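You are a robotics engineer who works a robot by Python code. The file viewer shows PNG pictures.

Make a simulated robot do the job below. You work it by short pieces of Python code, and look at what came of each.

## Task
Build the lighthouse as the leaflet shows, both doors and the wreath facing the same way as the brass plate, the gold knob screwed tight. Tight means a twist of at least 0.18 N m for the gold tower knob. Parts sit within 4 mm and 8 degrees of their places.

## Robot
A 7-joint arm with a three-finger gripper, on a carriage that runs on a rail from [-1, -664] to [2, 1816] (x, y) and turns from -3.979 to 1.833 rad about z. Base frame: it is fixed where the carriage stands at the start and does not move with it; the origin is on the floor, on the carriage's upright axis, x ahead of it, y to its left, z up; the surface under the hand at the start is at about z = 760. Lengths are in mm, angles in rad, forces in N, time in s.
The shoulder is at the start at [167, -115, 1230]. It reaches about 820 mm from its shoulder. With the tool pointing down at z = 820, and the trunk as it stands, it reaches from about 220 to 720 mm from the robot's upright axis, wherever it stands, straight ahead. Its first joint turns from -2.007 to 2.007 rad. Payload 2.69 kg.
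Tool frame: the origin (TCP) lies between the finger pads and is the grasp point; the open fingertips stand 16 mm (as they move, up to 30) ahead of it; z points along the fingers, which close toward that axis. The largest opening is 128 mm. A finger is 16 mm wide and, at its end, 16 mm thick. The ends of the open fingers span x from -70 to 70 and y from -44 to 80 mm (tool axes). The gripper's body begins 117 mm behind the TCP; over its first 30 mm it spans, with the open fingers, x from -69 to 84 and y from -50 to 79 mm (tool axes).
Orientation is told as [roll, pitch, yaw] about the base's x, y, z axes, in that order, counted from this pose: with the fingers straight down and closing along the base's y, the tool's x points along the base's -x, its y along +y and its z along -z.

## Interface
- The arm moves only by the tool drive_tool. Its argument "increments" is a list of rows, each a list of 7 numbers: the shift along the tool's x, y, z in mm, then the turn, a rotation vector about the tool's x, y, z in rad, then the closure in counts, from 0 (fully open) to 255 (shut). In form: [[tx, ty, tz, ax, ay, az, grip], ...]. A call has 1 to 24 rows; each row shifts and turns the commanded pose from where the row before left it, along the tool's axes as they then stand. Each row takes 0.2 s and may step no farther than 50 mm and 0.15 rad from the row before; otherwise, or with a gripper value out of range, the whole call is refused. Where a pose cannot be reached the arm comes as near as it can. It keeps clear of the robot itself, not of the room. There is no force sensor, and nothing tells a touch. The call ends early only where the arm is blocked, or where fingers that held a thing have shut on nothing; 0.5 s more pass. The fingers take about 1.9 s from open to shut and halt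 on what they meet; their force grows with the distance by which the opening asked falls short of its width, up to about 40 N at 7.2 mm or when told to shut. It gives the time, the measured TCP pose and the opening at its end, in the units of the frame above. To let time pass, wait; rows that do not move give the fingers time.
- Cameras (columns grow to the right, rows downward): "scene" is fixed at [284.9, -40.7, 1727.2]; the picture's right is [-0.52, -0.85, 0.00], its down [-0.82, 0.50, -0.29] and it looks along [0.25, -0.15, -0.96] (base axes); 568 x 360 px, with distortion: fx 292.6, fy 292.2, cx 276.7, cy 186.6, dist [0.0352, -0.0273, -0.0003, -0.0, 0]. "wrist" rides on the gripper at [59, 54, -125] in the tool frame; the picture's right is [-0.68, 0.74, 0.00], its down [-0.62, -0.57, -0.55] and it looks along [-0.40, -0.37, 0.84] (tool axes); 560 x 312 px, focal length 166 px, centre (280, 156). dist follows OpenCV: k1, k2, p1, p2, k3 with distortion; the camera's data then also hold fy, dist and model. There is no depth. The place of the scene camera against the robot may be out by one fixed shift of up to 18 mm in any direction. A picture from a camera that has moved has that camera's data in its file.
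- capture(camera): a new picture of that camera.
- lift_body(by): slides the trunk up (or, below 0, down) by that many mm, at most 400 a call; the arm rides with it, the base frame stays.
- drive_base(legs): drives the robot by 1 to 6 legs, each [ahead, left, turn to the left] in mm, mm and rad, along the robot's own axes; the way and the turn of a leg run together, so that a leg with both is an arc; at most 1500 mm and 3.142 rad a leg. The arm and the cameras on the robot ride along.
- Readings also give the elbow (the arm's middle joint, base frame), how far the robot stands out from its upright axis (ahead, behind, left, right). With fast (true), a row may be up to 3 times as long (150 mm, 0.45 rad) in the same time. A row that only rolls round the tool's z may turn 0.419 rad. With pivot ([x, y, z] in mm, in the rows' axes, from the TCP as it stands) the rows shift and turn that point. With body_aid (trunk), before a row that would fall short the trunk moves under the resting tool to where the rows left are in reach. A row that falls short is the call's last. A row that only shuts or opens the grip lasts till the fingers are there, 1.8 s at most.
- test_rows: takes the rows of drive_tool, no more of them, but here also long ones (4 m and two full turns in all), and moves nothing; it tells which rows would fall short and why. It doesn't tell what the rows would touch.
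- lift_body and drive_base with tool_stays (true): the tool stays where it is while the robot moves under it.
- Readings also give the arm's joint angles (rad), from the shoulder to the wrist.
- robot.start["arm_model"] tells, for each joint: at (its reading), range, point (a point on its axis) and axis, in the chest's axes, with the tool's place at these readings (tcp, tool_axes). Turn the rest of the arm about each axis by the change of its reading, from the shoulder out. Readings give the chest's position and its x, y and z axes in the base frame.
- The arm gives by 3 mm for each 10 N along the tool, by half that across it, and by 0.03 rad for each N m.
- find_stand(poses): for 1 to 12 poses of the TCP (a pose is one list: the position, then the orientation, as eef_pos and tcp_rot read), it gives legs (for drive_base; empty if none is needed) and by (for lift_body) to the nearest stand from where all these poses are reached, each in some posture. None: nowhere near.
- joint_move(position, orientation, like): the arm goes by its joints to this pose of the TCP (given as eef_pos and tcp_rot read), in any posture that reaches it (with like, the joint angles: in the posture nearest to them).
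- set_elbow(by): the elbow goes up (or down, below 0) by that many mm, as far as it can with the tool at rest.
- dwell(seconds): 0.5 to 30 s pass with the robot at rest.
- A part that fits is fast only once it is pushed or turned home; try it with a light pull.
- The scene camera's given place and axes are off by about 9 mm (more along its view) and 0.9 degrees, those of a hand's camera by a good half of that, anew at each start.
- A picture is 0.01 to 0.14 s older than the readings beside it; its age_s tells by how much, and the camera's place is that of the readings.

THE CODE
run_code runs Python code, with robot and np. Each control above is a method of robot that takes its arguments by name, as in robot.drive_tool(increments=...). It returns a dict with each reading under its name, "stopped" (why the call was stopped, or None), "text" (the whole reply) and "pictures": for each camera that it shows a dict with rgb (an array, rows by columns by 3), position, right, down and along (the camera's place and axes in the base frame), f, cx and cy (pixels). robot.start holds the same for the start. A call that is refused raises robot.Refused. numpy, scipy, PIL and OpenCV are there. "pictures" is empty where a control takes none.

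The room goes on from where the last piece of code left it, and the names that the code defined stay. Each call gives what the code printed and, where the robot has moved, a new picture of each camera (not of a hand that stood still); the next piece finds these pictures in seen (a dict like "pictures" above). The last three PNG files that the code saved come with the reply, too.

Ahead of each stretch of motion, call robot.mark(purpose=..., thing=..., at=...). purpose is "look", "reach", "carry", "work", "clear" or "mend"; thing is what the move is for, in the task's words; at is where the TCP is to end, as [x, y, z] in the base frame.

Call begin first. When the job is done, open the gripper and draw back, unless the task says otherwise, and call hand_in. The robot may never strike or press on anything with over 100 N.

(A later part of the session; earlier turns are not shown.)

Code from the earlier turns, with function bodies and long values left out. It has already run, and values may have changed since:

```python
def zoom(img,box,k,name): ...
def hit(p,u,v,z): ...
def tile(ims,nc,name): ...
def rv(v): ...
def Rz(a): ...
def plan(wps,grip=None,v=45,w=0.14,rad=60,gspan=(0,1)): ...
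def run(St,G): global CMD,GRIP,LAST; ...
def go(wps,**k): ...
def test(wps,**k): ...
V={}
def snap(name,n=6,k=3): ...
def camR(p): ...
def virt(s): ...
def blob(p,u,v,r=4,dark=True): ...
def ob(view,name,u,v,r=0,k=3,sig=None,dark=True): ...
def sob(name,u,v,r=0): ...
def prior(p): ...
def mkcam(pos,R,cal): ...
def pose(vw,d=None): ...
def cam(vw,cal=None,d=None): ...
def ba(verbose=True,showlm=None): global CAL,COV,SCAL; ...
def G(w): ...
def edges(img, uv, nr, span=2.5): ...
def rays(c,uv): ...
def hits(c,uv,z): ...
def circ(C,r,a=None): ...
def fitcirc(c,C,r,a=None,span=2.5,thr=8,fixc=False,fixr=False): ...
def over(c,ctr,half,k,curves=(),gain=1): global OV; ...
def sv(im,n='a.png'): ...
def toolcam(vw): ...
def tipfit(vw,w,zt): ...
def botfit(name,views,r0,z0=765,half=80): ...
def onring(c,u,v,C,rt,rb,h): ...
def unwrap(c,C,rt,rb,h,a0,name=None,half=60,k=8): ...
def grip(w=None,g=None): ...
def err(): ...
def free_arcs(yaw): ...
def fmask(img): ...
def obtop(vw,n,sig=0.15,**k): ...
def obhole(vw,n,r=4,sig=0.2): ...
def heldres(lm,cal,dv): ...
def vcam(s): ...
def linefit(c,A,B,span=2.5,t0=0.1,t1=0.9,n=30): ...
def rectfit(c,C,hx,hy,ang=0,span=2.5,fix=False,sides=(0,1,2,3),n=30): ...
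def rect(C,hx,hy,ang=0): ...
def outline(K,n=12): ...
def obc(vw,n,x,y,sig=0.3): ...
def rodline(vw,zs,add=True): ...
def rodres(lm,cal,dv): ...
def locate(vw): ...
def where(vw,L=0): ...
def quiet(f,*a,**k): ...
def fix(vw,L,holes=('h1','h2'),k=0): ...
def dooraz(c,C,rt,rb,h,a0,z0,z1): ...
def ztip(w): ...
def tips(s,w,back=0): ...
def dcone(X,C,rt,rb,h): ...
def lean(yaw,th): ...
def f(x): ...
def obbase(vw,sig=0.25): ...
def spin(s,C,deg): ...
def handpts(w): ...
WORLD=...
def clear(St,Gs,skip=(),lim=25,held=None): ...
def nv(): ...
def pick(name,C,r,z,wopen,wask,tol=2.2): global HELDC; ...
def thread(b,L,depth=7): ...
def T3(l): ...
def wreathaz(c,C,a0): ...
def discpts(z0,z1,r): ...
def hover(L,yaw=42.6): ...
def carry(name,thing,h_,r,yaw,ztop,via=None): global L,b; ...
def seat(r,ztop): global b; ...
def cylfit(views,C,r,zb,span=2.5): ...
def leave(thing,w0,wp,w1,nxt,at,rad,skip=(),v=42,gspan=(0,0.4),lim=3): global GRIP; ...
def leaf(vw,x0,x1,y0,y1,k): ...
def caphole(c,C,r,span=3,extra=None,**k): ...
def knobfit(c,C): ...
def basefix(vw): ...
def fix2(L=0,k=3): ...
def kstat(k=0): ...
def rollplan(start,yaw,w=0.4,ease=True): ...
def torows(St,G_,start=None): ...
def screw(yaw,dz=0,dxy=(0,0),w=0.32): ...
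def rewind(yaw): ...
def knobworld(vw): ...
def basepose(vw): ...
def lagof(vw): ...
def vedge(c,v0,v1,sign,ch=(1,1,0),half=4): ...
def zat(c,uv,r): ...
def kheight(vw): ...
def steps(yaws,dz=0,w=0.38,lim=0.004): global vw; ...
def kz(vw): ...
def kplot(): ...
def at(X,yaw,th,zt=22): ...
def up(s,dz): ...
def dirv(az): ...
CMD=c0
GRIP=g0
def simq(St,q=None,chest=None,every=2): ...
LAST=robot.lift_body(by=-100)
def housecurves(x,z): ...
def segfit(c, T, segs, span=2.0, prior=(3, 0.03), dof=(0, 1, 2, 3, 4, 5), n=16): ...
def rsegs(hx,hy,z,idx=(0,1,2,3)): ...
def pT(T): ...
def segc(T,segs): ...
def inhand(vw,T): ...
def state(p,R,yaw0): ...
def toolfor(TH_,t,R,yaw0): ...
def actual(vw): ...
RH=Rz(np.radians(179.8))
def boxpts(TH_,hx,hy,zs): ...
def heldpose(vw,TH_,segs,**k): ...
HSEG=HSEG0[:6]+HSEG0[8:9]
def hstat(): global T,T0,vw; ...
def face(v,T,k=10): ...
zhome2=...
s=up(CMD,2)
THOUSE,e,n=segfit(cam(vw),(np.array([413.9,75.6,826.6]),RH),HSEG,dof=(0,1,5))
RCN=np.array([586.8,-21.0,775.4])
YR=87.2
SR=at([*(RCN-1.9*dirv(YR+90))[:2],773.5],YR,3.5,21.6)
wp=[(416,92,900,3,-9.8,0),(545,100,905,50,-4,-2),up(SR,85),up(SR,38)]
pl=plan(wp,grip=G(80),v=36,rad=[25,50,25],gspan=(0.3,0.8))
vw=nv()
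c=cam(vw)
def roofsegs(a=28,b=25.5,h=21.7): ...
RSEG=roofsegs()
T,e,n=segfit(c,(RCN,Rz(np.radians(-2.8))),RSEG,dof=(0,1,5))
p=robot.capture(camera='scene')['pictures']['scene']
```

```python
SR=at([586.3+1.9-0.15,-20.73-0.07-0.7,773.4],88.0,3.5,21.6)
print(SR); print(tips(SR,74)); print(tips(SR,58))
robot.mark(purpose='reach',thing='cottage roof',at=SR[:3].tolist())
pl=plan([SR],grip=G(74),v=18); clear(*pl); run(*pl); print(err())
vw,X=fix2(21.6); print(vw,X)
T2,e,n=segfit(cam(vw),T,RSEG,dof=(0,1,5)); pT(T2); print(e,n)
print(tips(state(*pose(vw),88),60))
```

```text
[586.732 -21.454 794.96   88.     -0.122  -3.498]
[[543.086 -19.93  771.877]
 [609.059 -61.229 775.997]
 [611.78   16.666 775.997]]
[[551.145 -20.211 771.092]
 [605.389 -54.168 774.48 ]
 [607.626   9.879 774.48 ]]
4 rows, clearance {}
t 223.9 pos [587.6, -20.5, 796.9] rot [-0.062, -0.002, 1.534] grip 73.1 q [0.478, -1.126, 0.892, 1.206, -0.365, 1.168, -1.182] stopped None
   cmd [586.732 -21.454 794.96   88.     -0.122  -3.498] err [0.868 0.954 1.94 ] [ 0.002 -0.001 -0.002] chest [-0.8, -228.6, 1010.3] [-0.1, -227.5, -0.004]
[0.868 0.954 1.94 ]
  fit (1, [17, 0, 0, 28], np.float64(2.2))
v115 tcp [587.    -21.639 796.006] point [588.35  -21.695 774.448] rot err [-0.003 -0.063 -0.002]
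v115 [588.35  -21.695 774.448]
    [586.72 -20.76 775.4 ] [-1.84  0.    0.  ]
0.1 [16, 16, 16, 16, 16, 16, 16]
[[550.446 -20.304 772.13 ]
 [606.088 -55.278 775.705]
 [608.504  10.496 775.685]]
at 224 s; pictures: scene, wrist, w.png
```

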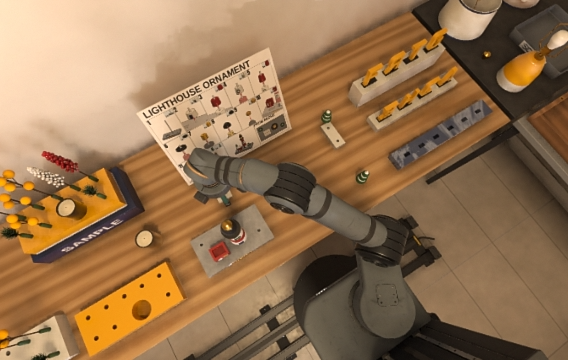

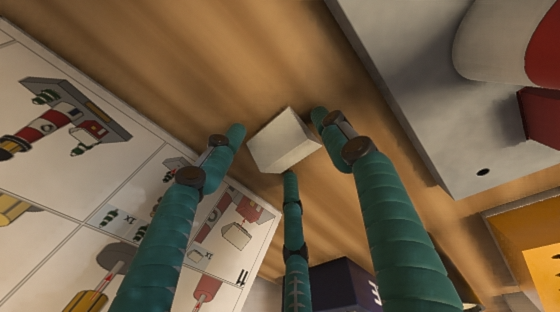

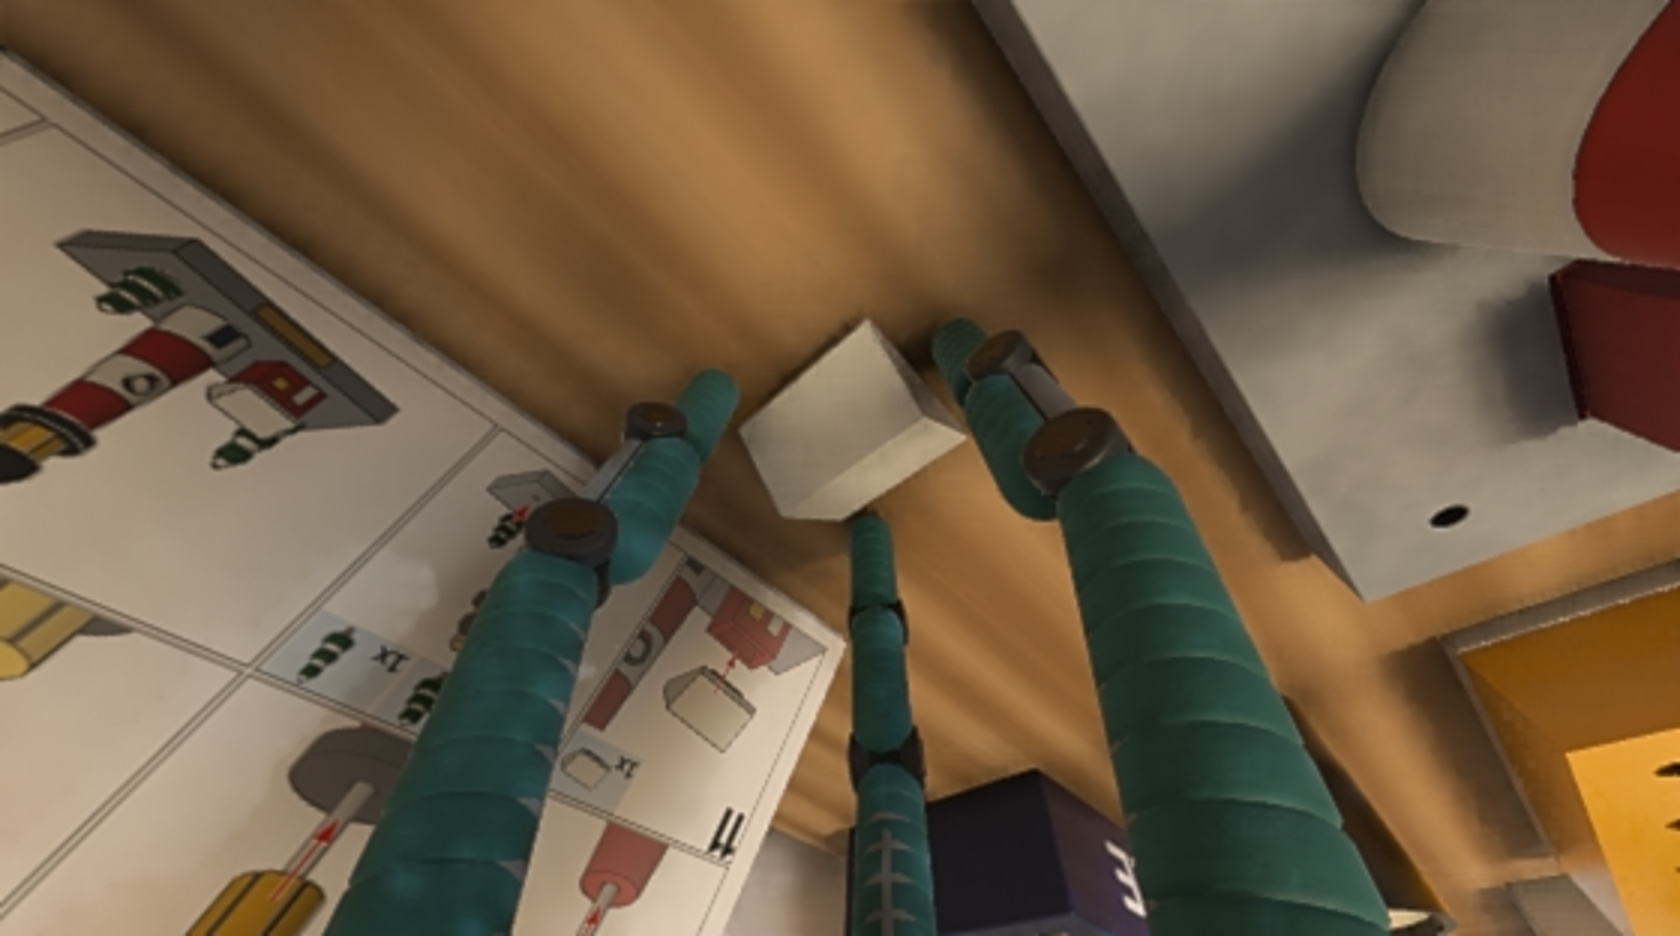

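```python
S=CMD+np.array([0.3,0.8,-1.2,0,0,0])
run(np.array([S,S]),[G(68),G(56)])
vw,X=fix2(21.6); print(vw,X)
T3_,e,n=segfit(cam(vw),T2,RSEG); pT(T3_); print(e,n)
print(tips(state(*pose(vw),88),LAST['gripper opening'] if 'gripper opening' in LAST else 59))
sv(over(cam(vw),T3_[0],60,8,segc(T3_,RSEG)))
```

```text
t 225.1 pos [587.3, -20.5, 794.1] rot [-0.062, -0.002, 1.534] grip 58.7 q [0.475, -1.124, 0.897, 1.203, -0.365, 1.166, -1.182] stopped None
   cmd [587.032 -20.654 793.76   88.     -0.122  -3.498] err [0.268 0.154 0.34 ] [ 0.002 -0.001 -0.002] chest [-0.8, -228.6, 1010.3] [-0.1, -227.5, -0.004]
  fit (1, [17, 0, 0, 28], np.float64(1.2))
v116 tcp [587.646 -20.522 794.712] point [588.991 -20.563 773.154] rot err [-0.002 -0.062 -0.001]
v116 [588.991 -20.563 773.154]
    [587.43 -20.12 775.09] [-1.33  1.04 -0.54]
0.1 [13, 15, 15, 16, 7, 13, 16]
[[551.588 -19.209 770.821]
 [606.518 -53.694 774.313]
 [608.866  11.215 774.335]]
at 225 s; pictures: scene, wrist, w.png, a.png
```

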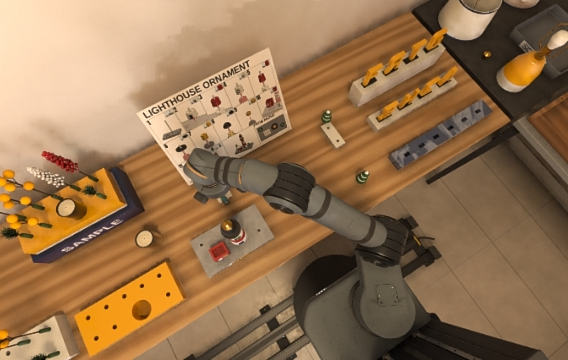

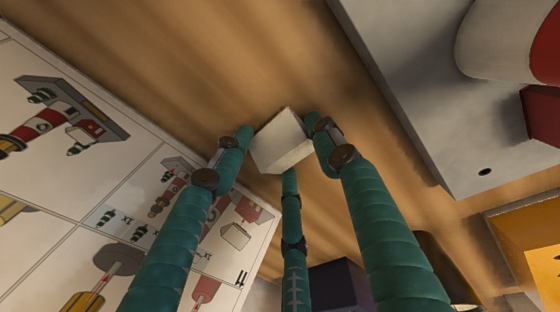

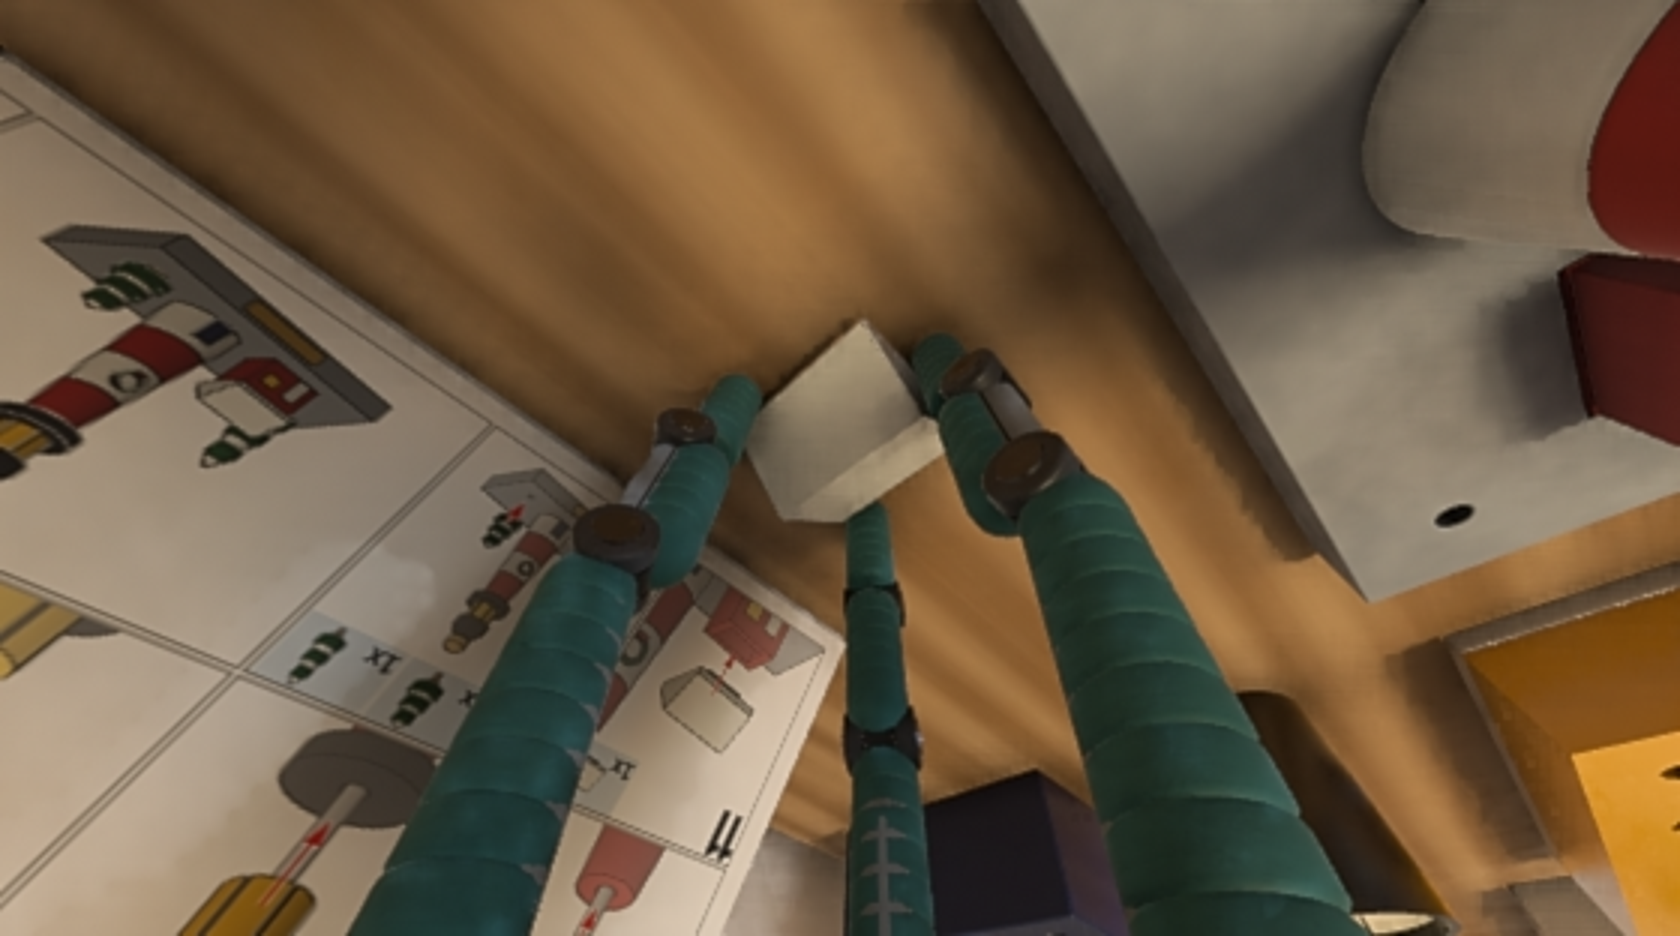

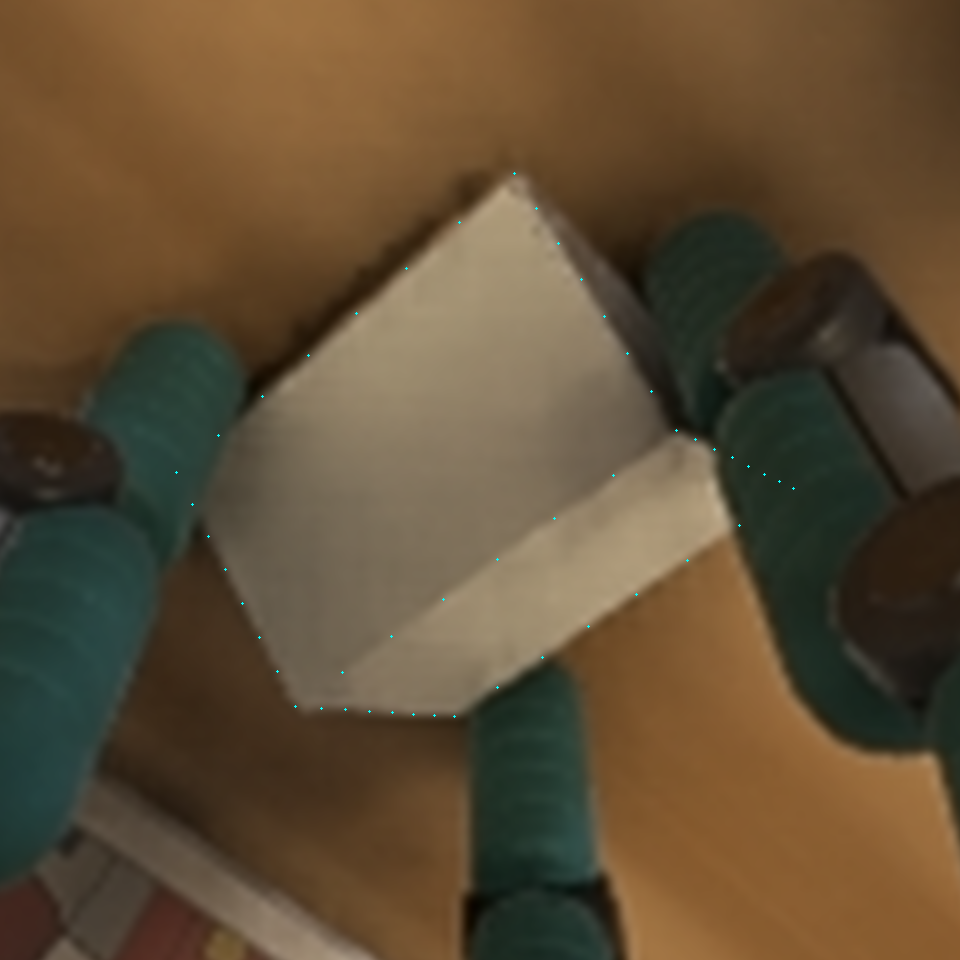

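```python
Tr,e,n=segfit(cam('v116'),T2,RSEG,dof=(0,1,5)); pT(Tr); print(e)
TRH0=inhand('v116',Tr); TRH6=inhand('v116',T3_)
ROOFT=(np.array([413.8,75.0,826.6+4.9]),Rz(np.radians(-90.2)))
SP=toolfor(TRH0,*ROOFT,0); print(SP)
robot.mark(purpose='carry',thing='cottage roof',at=SP[:3].tolist())
go([up(CMD,35)],v=20)
vw,X=fix2(21.6)
T0,Tn=heldpose(vw,TRH0,RSEG)
sv(over(cam(vw),Tn[0],60,8,segc(Tn,RSEG)))
```

```text
[587.16 -20.29 775.4 ] [-1.19  0.    0.  ]
0.1
[413.573  74.515 850.812  -1.083  -3.571   0.048]
t 226.4 pos [587.2, -19.8, 830.7] rot [-0.062, -0.002, 1.534] grip 58.7 q [0.438, -1.082, 0.827, 1.192, -0.394, 1.265, -1.223] stopped None
   cmd [587.032 -20.654 828.76   88.     -0.122  -3.498] err [0.168 0.854 1.94 ] [ 0.002 -0.001 -0.002] chest [-0.8, -228.5, 1010.3] [-0.1, -227.5, -0.004]
  fit (1, [22, 0, 0, 29], np.float64(2.1))
v117 tcp [587.567 -20.242 829.338] point [588.906 -20.28  807.779] rot err [-0.002 -0.062 -0.002]
  by the grasp    [587.08 -20.   810.03] [-1.21  0.01  0.02]
  by the picture 0.09    [587.54 -19.7  809.47] [-1.61  1.06 -0.65]
at 226 s; pictures: scene, wrist, w.png, a.png
```

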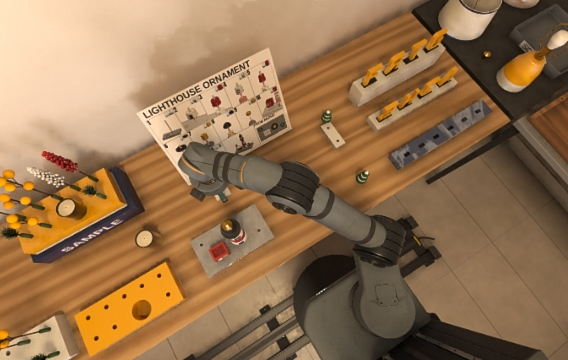

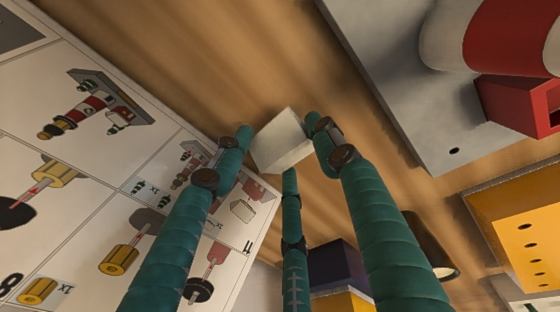

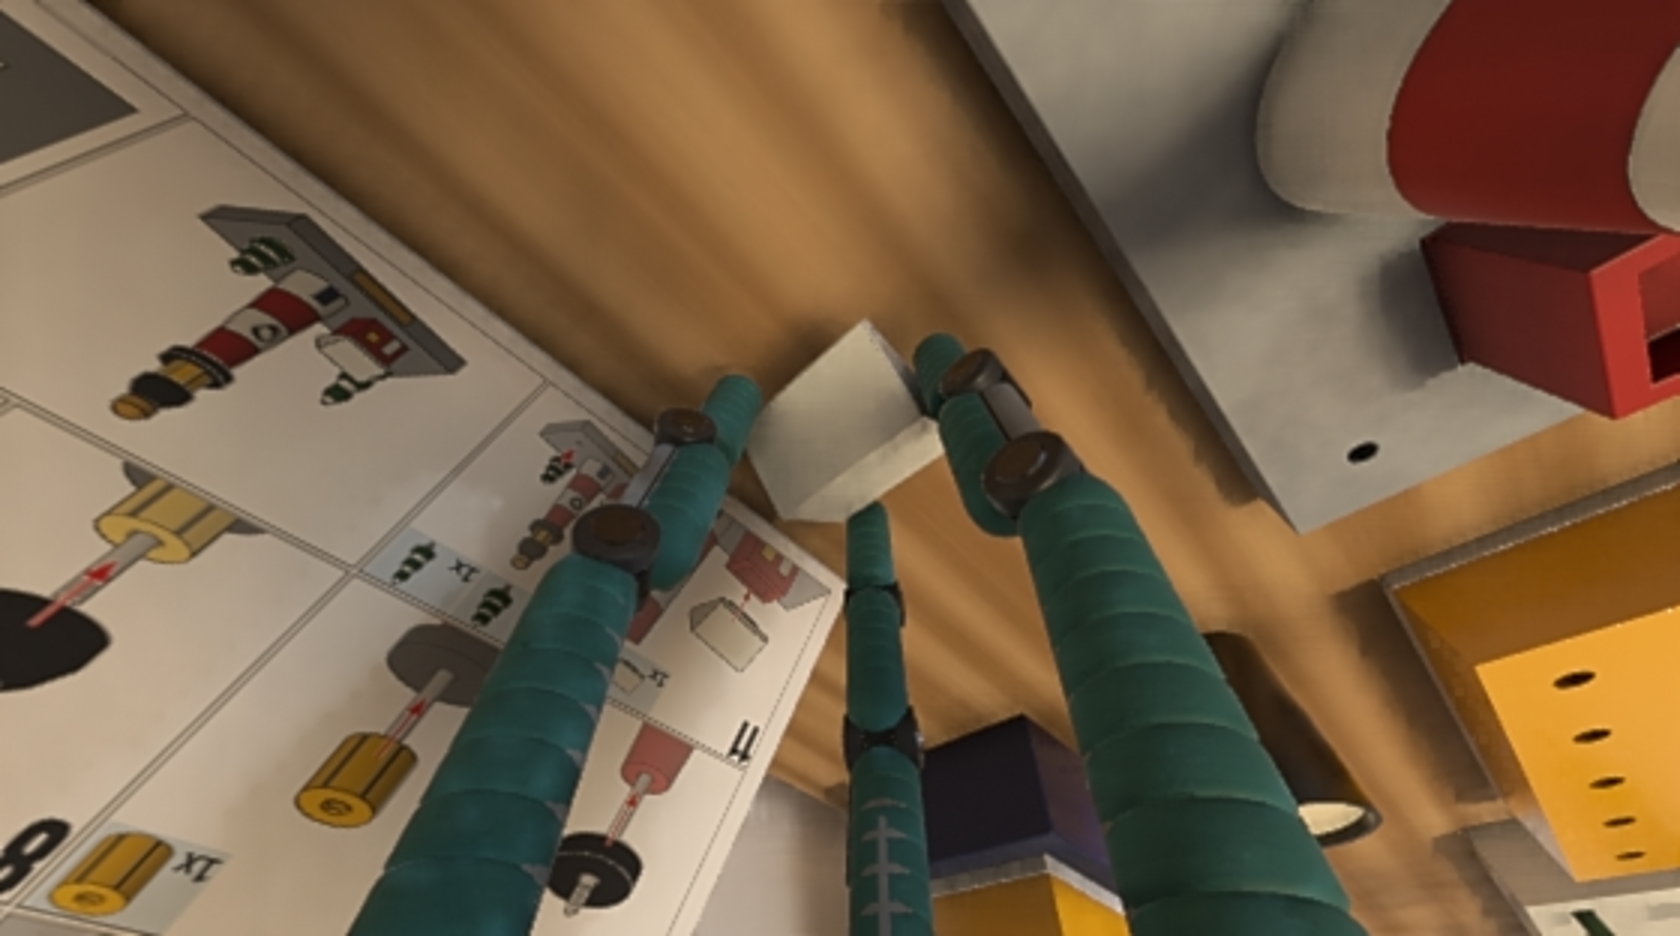

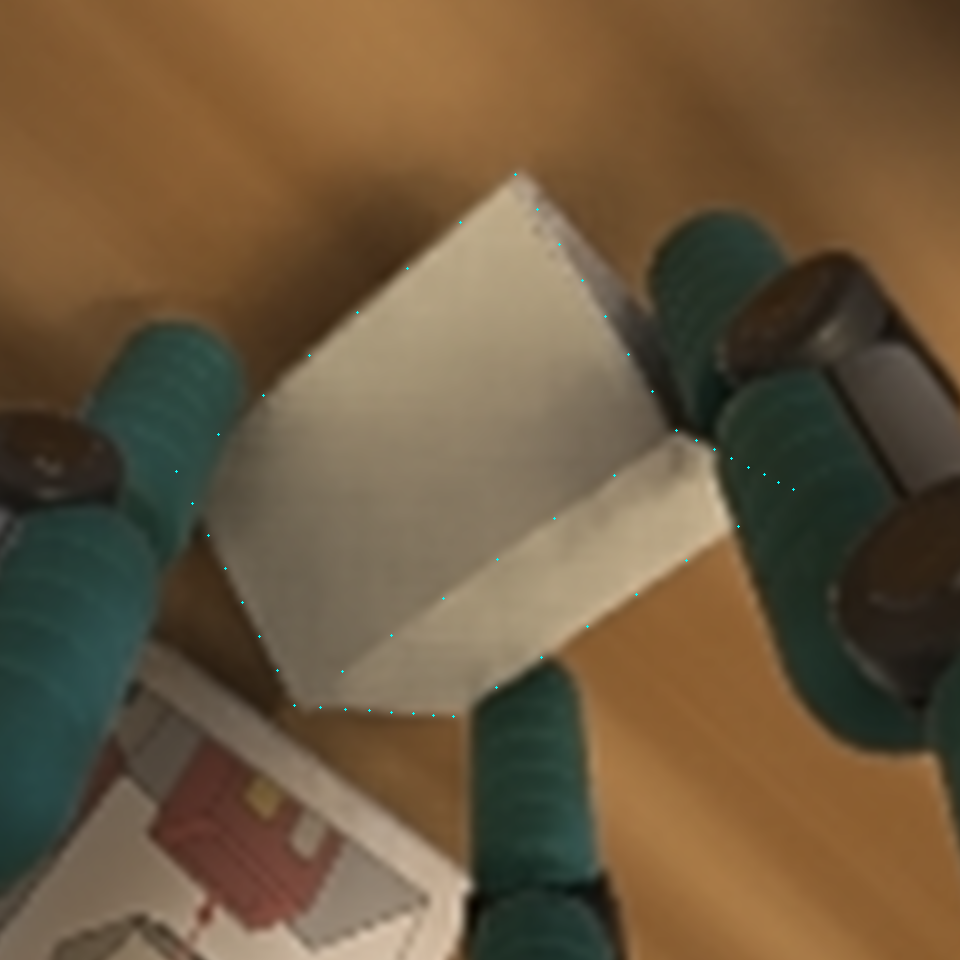

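```python
TRH=inhand('v117',(0.5*(T0[0]+Tn[0]),rv(np.radians([0.5,-0.3,0]))@Rz(np.radians(-1.5))))
SP=toolfor(TRH,*ROOFT,0); print(SP)
held=boxpts(TRH,28,25.5,(0,-5,-13))
H=up(SP,16)+np.array([0,1.5,0,0,-0.6,0])
wps=[np.r_[575,50,880,lean(55,3.5)],np.r_[490,125,885,lean(15,3.5)],np.r_[415,105,880,H[3:]],H]
pl=plan(wps,v=30,rad=50); clear(*pl,held=held,lim=40); simq(pl[0]); test(wps,v=30,rad=50)
clear(np.array([H,SP]),[GRIP,GRIP],lim=-1)
sav=CMD.copy(); CMD=H.copy(); clear(np.array([up(SP,8),SP,up(SP,-5)]),[GRIP]*3,lim=40); CMD=sav
```

```text
[413.591  74.633 851.088  -0.781  -3.266   0.527]
15 rows, clearance {'s7': (11.6, 14), 's6': (21.3, 14), 's8': (18.1, 14), 'knob': (20.2, 14), 'rod': (28.1, 14), 'house': (7.9, 14), 's2': (19.0, 14), 's5': (17.9, 14), 's1': (18.5, 14), 's3': (20.8, 14), 's4': (24.0, 14)}
0 [586. -14. 833.  85.  -0.  -3.] [ 0.42 -1.07  0.83  1.18 -0.4   1.29 -1.17] 0.0
2 [581.  14. 854.  72.  -1.  -3.] [ 0.32 -1.02  0.82  1.1  -0.46  1.41 -0.94] 0.0
4 [569.  45. 872.  57.  -2.  -3.] [ 0.22 -0.97  0.82  1.03 -0.5   1.52 -0.67] 0.0
6 [547.  74. 881.  42.  -2.  -2.] [ 0.16 -0.97  0.82  0.99 -0.53  1.6  -0.38] 0.0
8 [515. 102. 883.  27.  -3.  -1.] [ 0.13 -1.02  0.81  0.99 -0.54  1.63 -0.06] 0.0
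10 [473. 117. 884.  12.  -3.  -1.] [ 0.16 -1.14  0.79  1.02 -0.53  1.63  0.29] 0.0
12 [423. 100. 877.   1.  -4.   0.] [ 0.31 -1.38  0.73  1.17 -0.48  1.54  0.61] 0.0
14 [414.  76. 867.  -1.  -4.   1.] [ 0.42 -1.49  0.71  1.26 -0.45  1.46  0.67] 0.0
15 rows: every row is in reach
2 rows, clearance {'s6': (-5.2, 0), 's7': (-15.2, 0), 's8': (-8.5, 0), 'knob': (-4.9, 0), 's2': (-14.4, 0), 's3': (-17.5, 0), 's4': (-14.4, 0), 's5': (-17.2, 0)}
3 rows, clearance {'rod': (25.3, 0), 's1': (16.1, 2), 's2': (17.1, 2), 's3': (19.2, 2), 's4': (22.6, 0), 's5': (17.1, 0), 's6': (13.7, 2), 's7': (8.9, 1), 's8': (16.2, 0), 'knob': (17.3, 0), 'house': (-0.8, 2)}
at 226 s; pictures: scene, wrist
```

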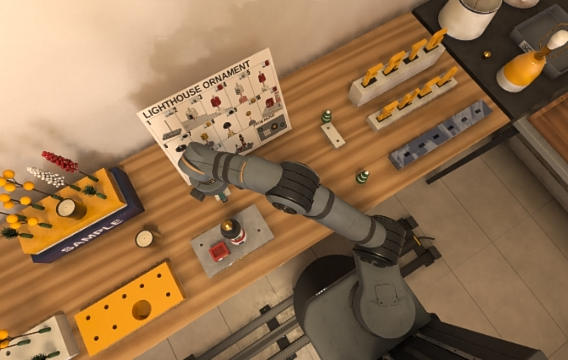

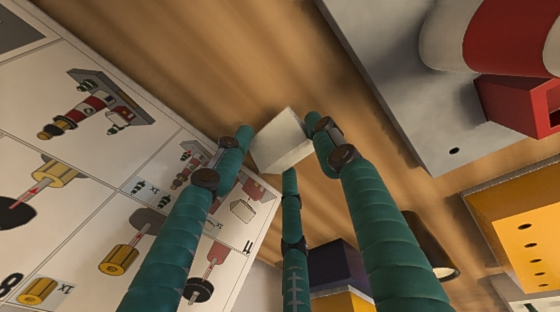

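```python
H=up(SP,14)+np.array([0,0.5,0,0,-0.6,0])
wps=[np.r_[575,50,880,lean(55,3.5)],np.r_[490,125,885,lean(15,3.5)],np.r_[415,108,880,H[3:]],H]
pl=plan(wps,v=24,rad=50); clear(*pl,held=held,lim=25); run(*pl)
vw,X=fix2(21.6)
T0,Tn=heldpose(vw,TRH,RSEG)
print(THOUSE)
hs=[outline(rect((413.8,75.0,z),19.7,24.7,-0.2),9) for z in (826.6,788.5)]
sv(over(cam(vw),Tn[0],60,8,list(segc(Tn,RSEG))+hs,1.3))
```

```text
15 rows, clearance {'s7': (10.6, 14), 's8': (17.4, 14), 'knob': (19.2, 14), 'house': (5.7, 14), 's1': (16.6, 14), 's5': (17.1, 14), 's2': (18.0, 14), 's3': (19.9, 14), 's6': (19.3, 14), 's4': (23.2, 14)}
t 229.8 pos [413.9, 76.2, 865.5] rot [-0.067, 0.004, -0.016] grip 58.7 q [0.478, -1.552, 0.747, 1.208, -0.457, 1.48, 0.668] stopped None
   cmd [413.591  75.133 865.088  -0.781  -3.866   0.527] err [0.309 1.067 0.412] [ 0.001 -0.004 -0.002] chest [-0.4, -229.2, 1011.1] [-0.1, -227.4, -0.004]
  fit (1, [30, 30, 11, 18], np.float64(21.5))
v118 tcp [413.269  74.878 864.88 ] point [413.156  73.434 843.329] rot err [-0.067  0.005 -0.002]
  by the grasp    [413.56  75.05 845.29] [-90.33  -0.57  -0.23]
  by the picture 0.09    [413.26  75.48 846.18] [-89.76  -0.18  -0.  ]
(array([413.715,  74.99 , 826.6  ]), array([[-1.   , -0.002,  0.   ],
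       [ 0.002, -1.   ,  0.   ],
       [ 0.   ,  0.   ,  1.   ]]))
at 230 s; pictures: scene, wrist, w.png, a.png
```

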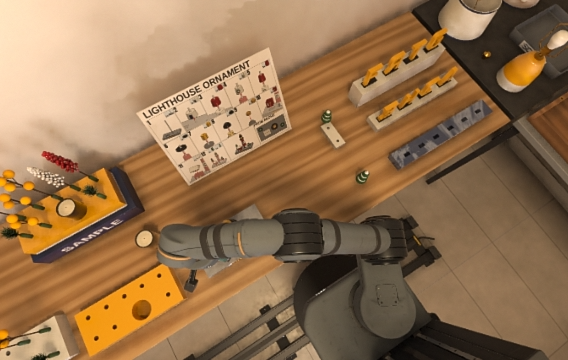

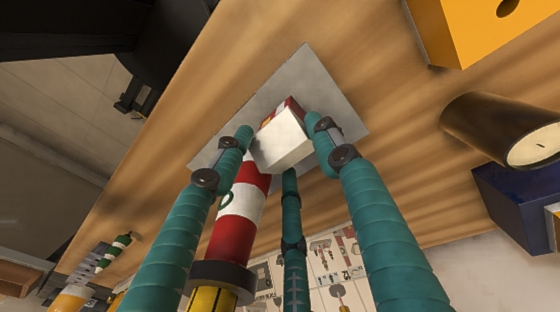

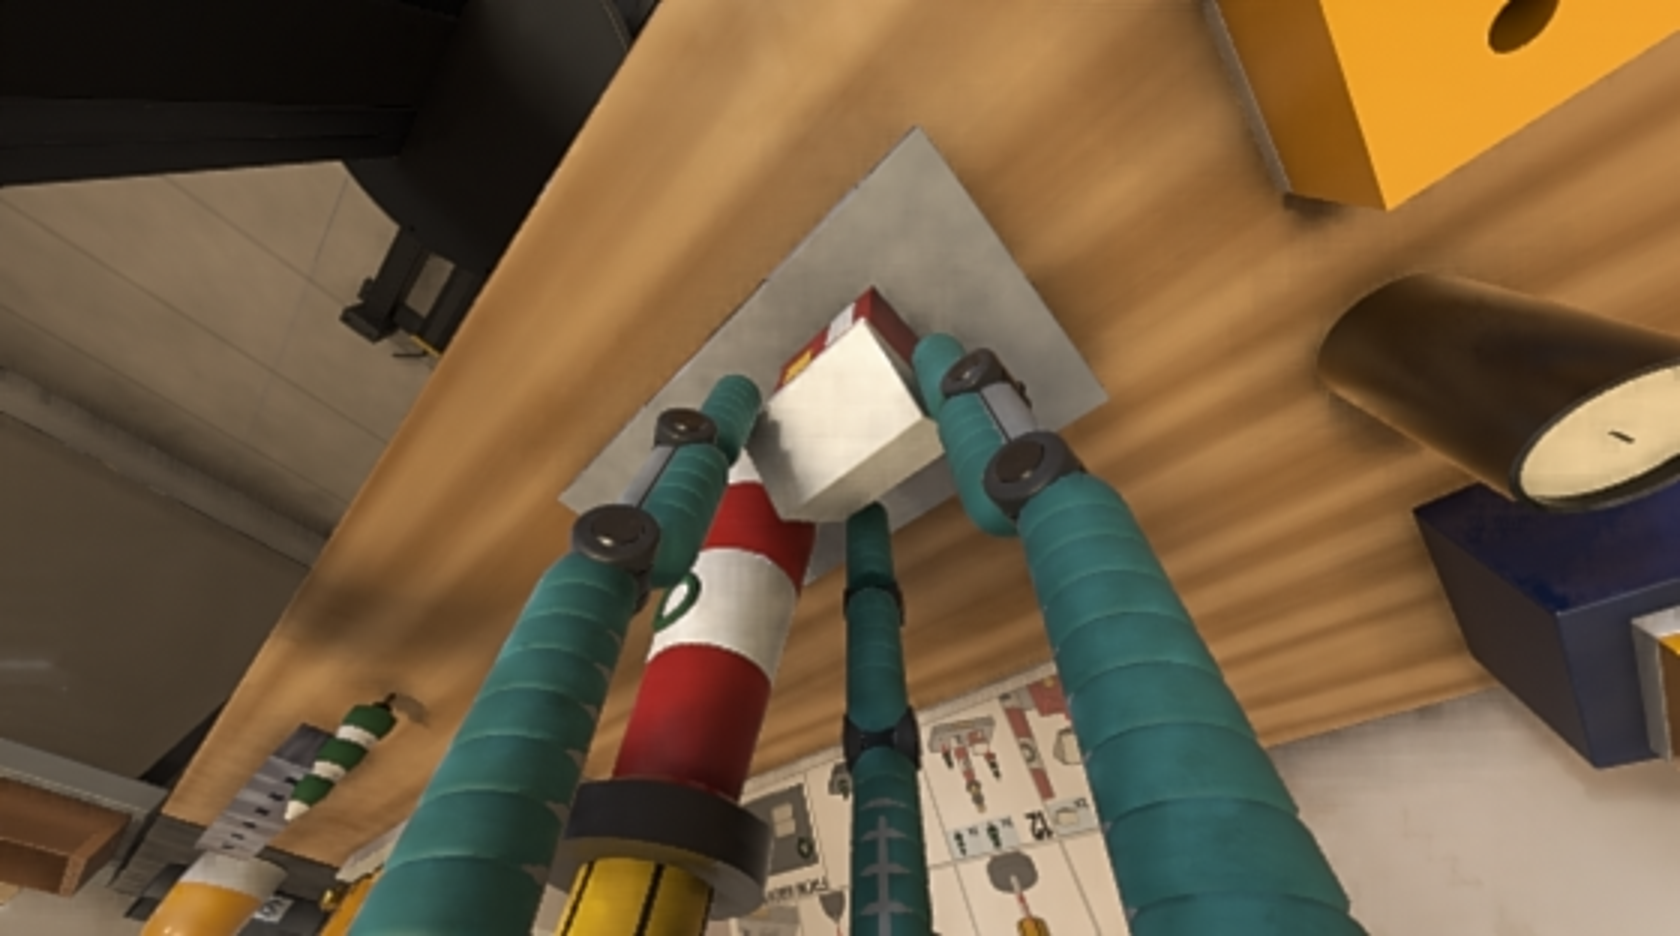

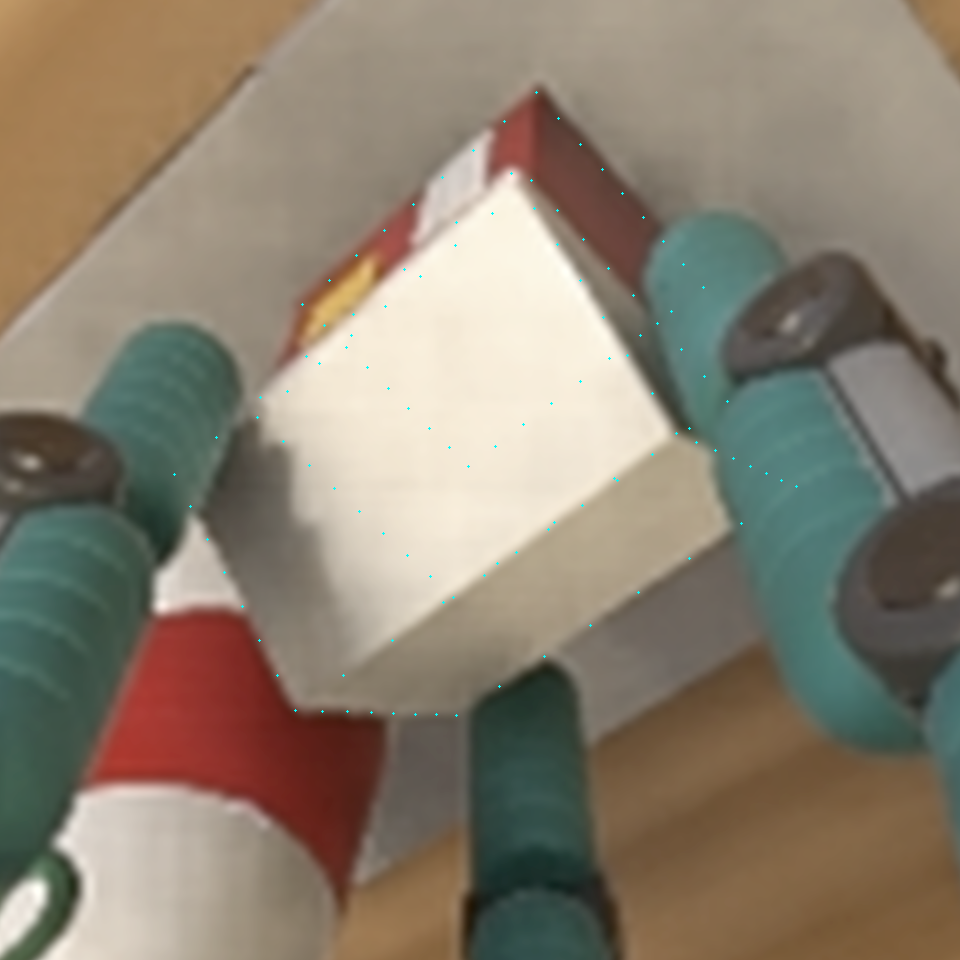

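```python
S=CMD+np.array([0.25,0.1,-13.8,0,0,0])
go([S],v=5)
vw,X=fix2(21.6)
T0,Tn=heldpose(vw,TRH,RSEG)
sv(over(cam(vw),Tn[0],60,8,list(segc(Tn,RSEG))+hs,1.3))
```

```text
t 231.2 pos [416.4, 76.9, 850.8] rot [-0.067, 0.003, -0.016] grip 58.7 q [0.49, -1.562, 0.775, 1.213, -0.443, 1.44, 0.682] stopped None
   cmd [413.841  75.233 851.288  -0.781  -3.866   0.527] err [ 2.559  1.667 -0.488] [ 0.001 -0.005 -0.002] chest [-0.3, -229.2, 1011.1] [-0.1, -227.5, -0.004]
  fit (0, [30, 30, 24, 15], np.float64(9.6))
v119 tcp [414.55   76.034 850.37 ] point [414.437  74.57  828.82 ] rot err [-0.068  0.005 -0.001]
  by the grasp    [414.84  76.19 830.78] [-90.24  -0.62  -0.23]
  by the picture 0.09    [415.03  76.14 830.78] [-89.9   -0.69  -0.15]
at 231 s; pictures: scene, wrist, w.png, a.png
```

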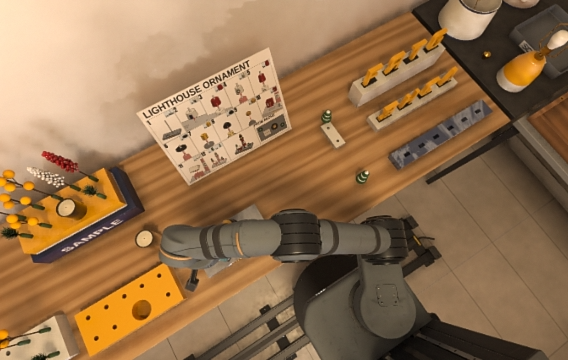

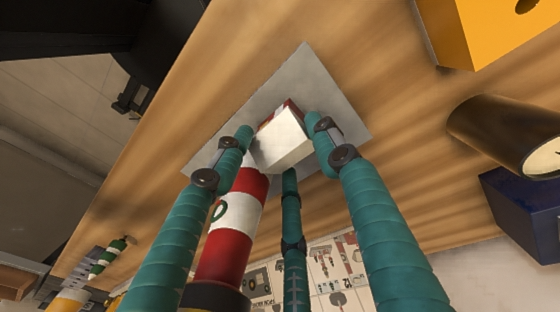

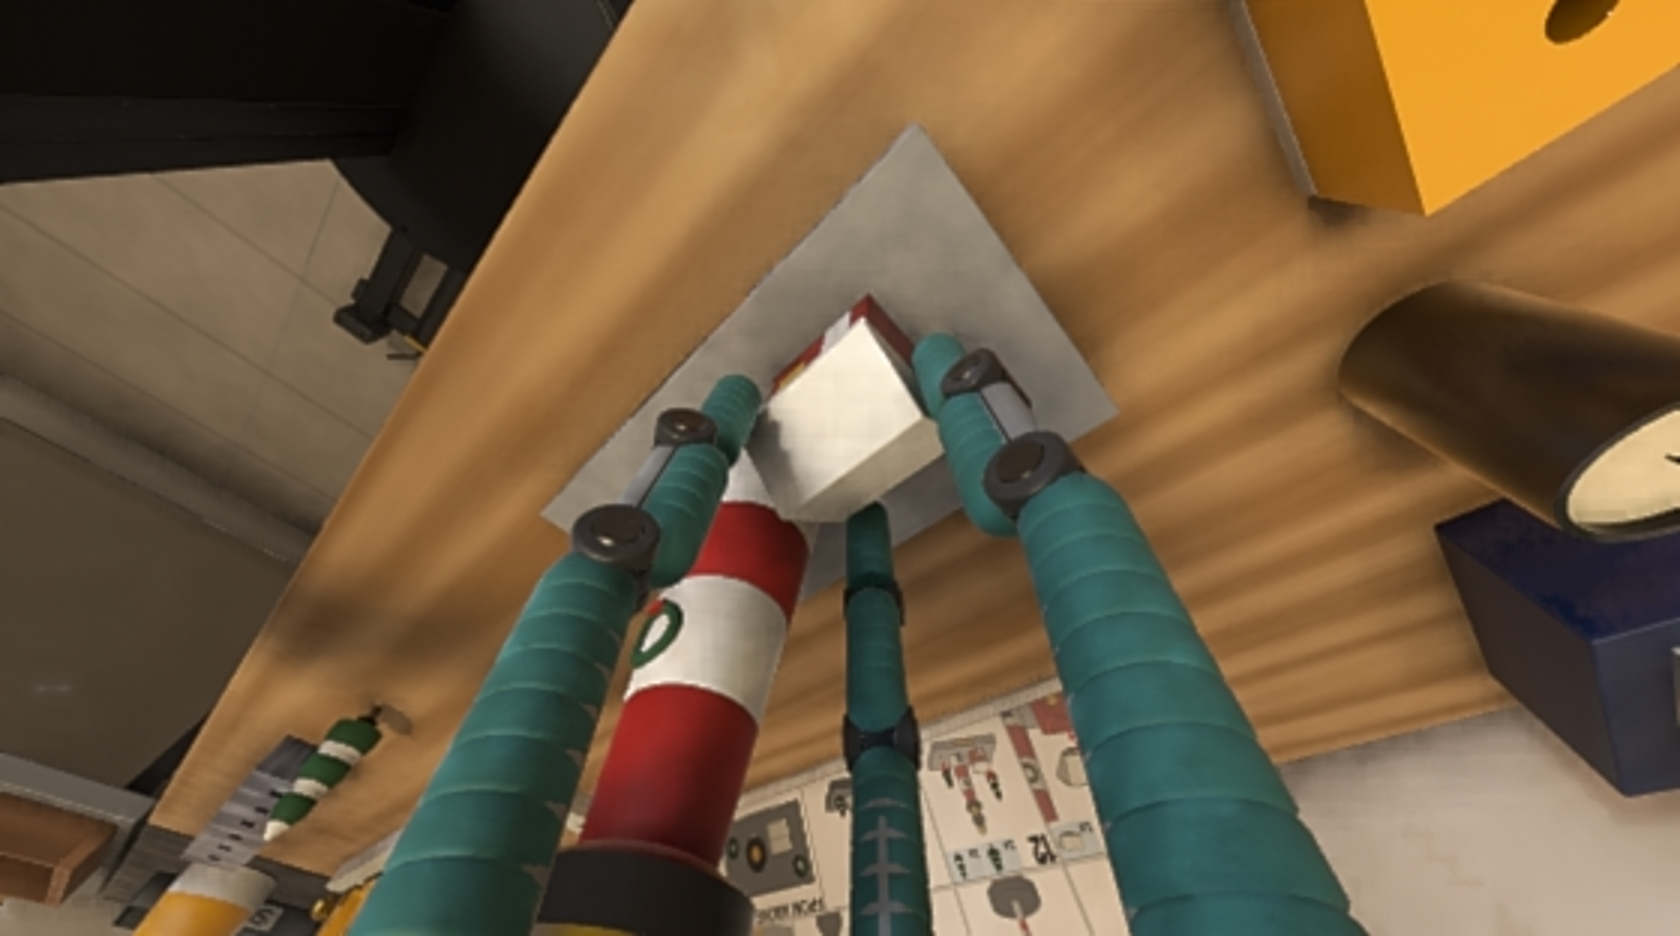

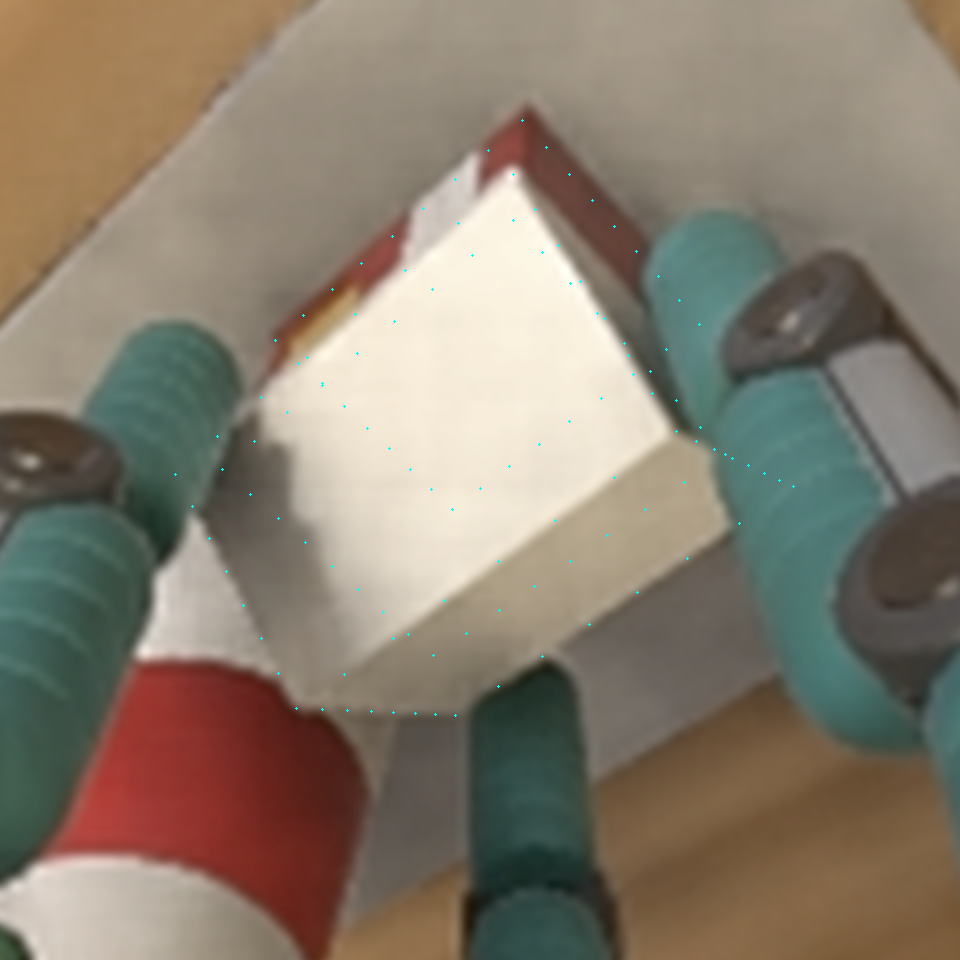

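```python
S=CMD+np.array([-1.0,-1.0,-3.5,0,0,0])
robot.mark(purpose='work',thing='cottage roof',at=S[:3].tolist())
go([S],v=3)
vw,X=fix2(21.6)
T0,Tn=heldpose(vw,TRH,RSEG)
sv(over(cam(vw),Tn[0],60,8,list(segc(Tn,RSEG))+hs,1.3))
```

```text
t 232.1 pos [415.9, 76.9, 850.3] rot [-0.064, 0.001, -0.016] grip 58.7 q [0.497, -1.571, 0.773, 1.218, -0.442, 1.429, 0.691] stopped None
   cmd [412.841  74.233 847.788  -0.781  -3.866   0.527] err [3.059 2.667 2.512] [ 0.003 -0.007 -0.002] chest [-0.5, -229.2, 1011.2] [-0.1, -227.4, -0.004]
  fit (0, [30, 30, 20, 18], np.float64(8.3))
v120 tcp [414.108  76.002 849.964] point [414.064  74.611 828.409] rot err [-0.064  0.002 -0.003]
  by the grasp    [414.46  76.22 830.38] [-90.34  -0.43  -0.42]
  by the picture 0.09    [414.72  76.1  830.31] [-89.95  -0.56  -0.27]
at 232 s; pictures: scene, wrist, w.png, a.png
```

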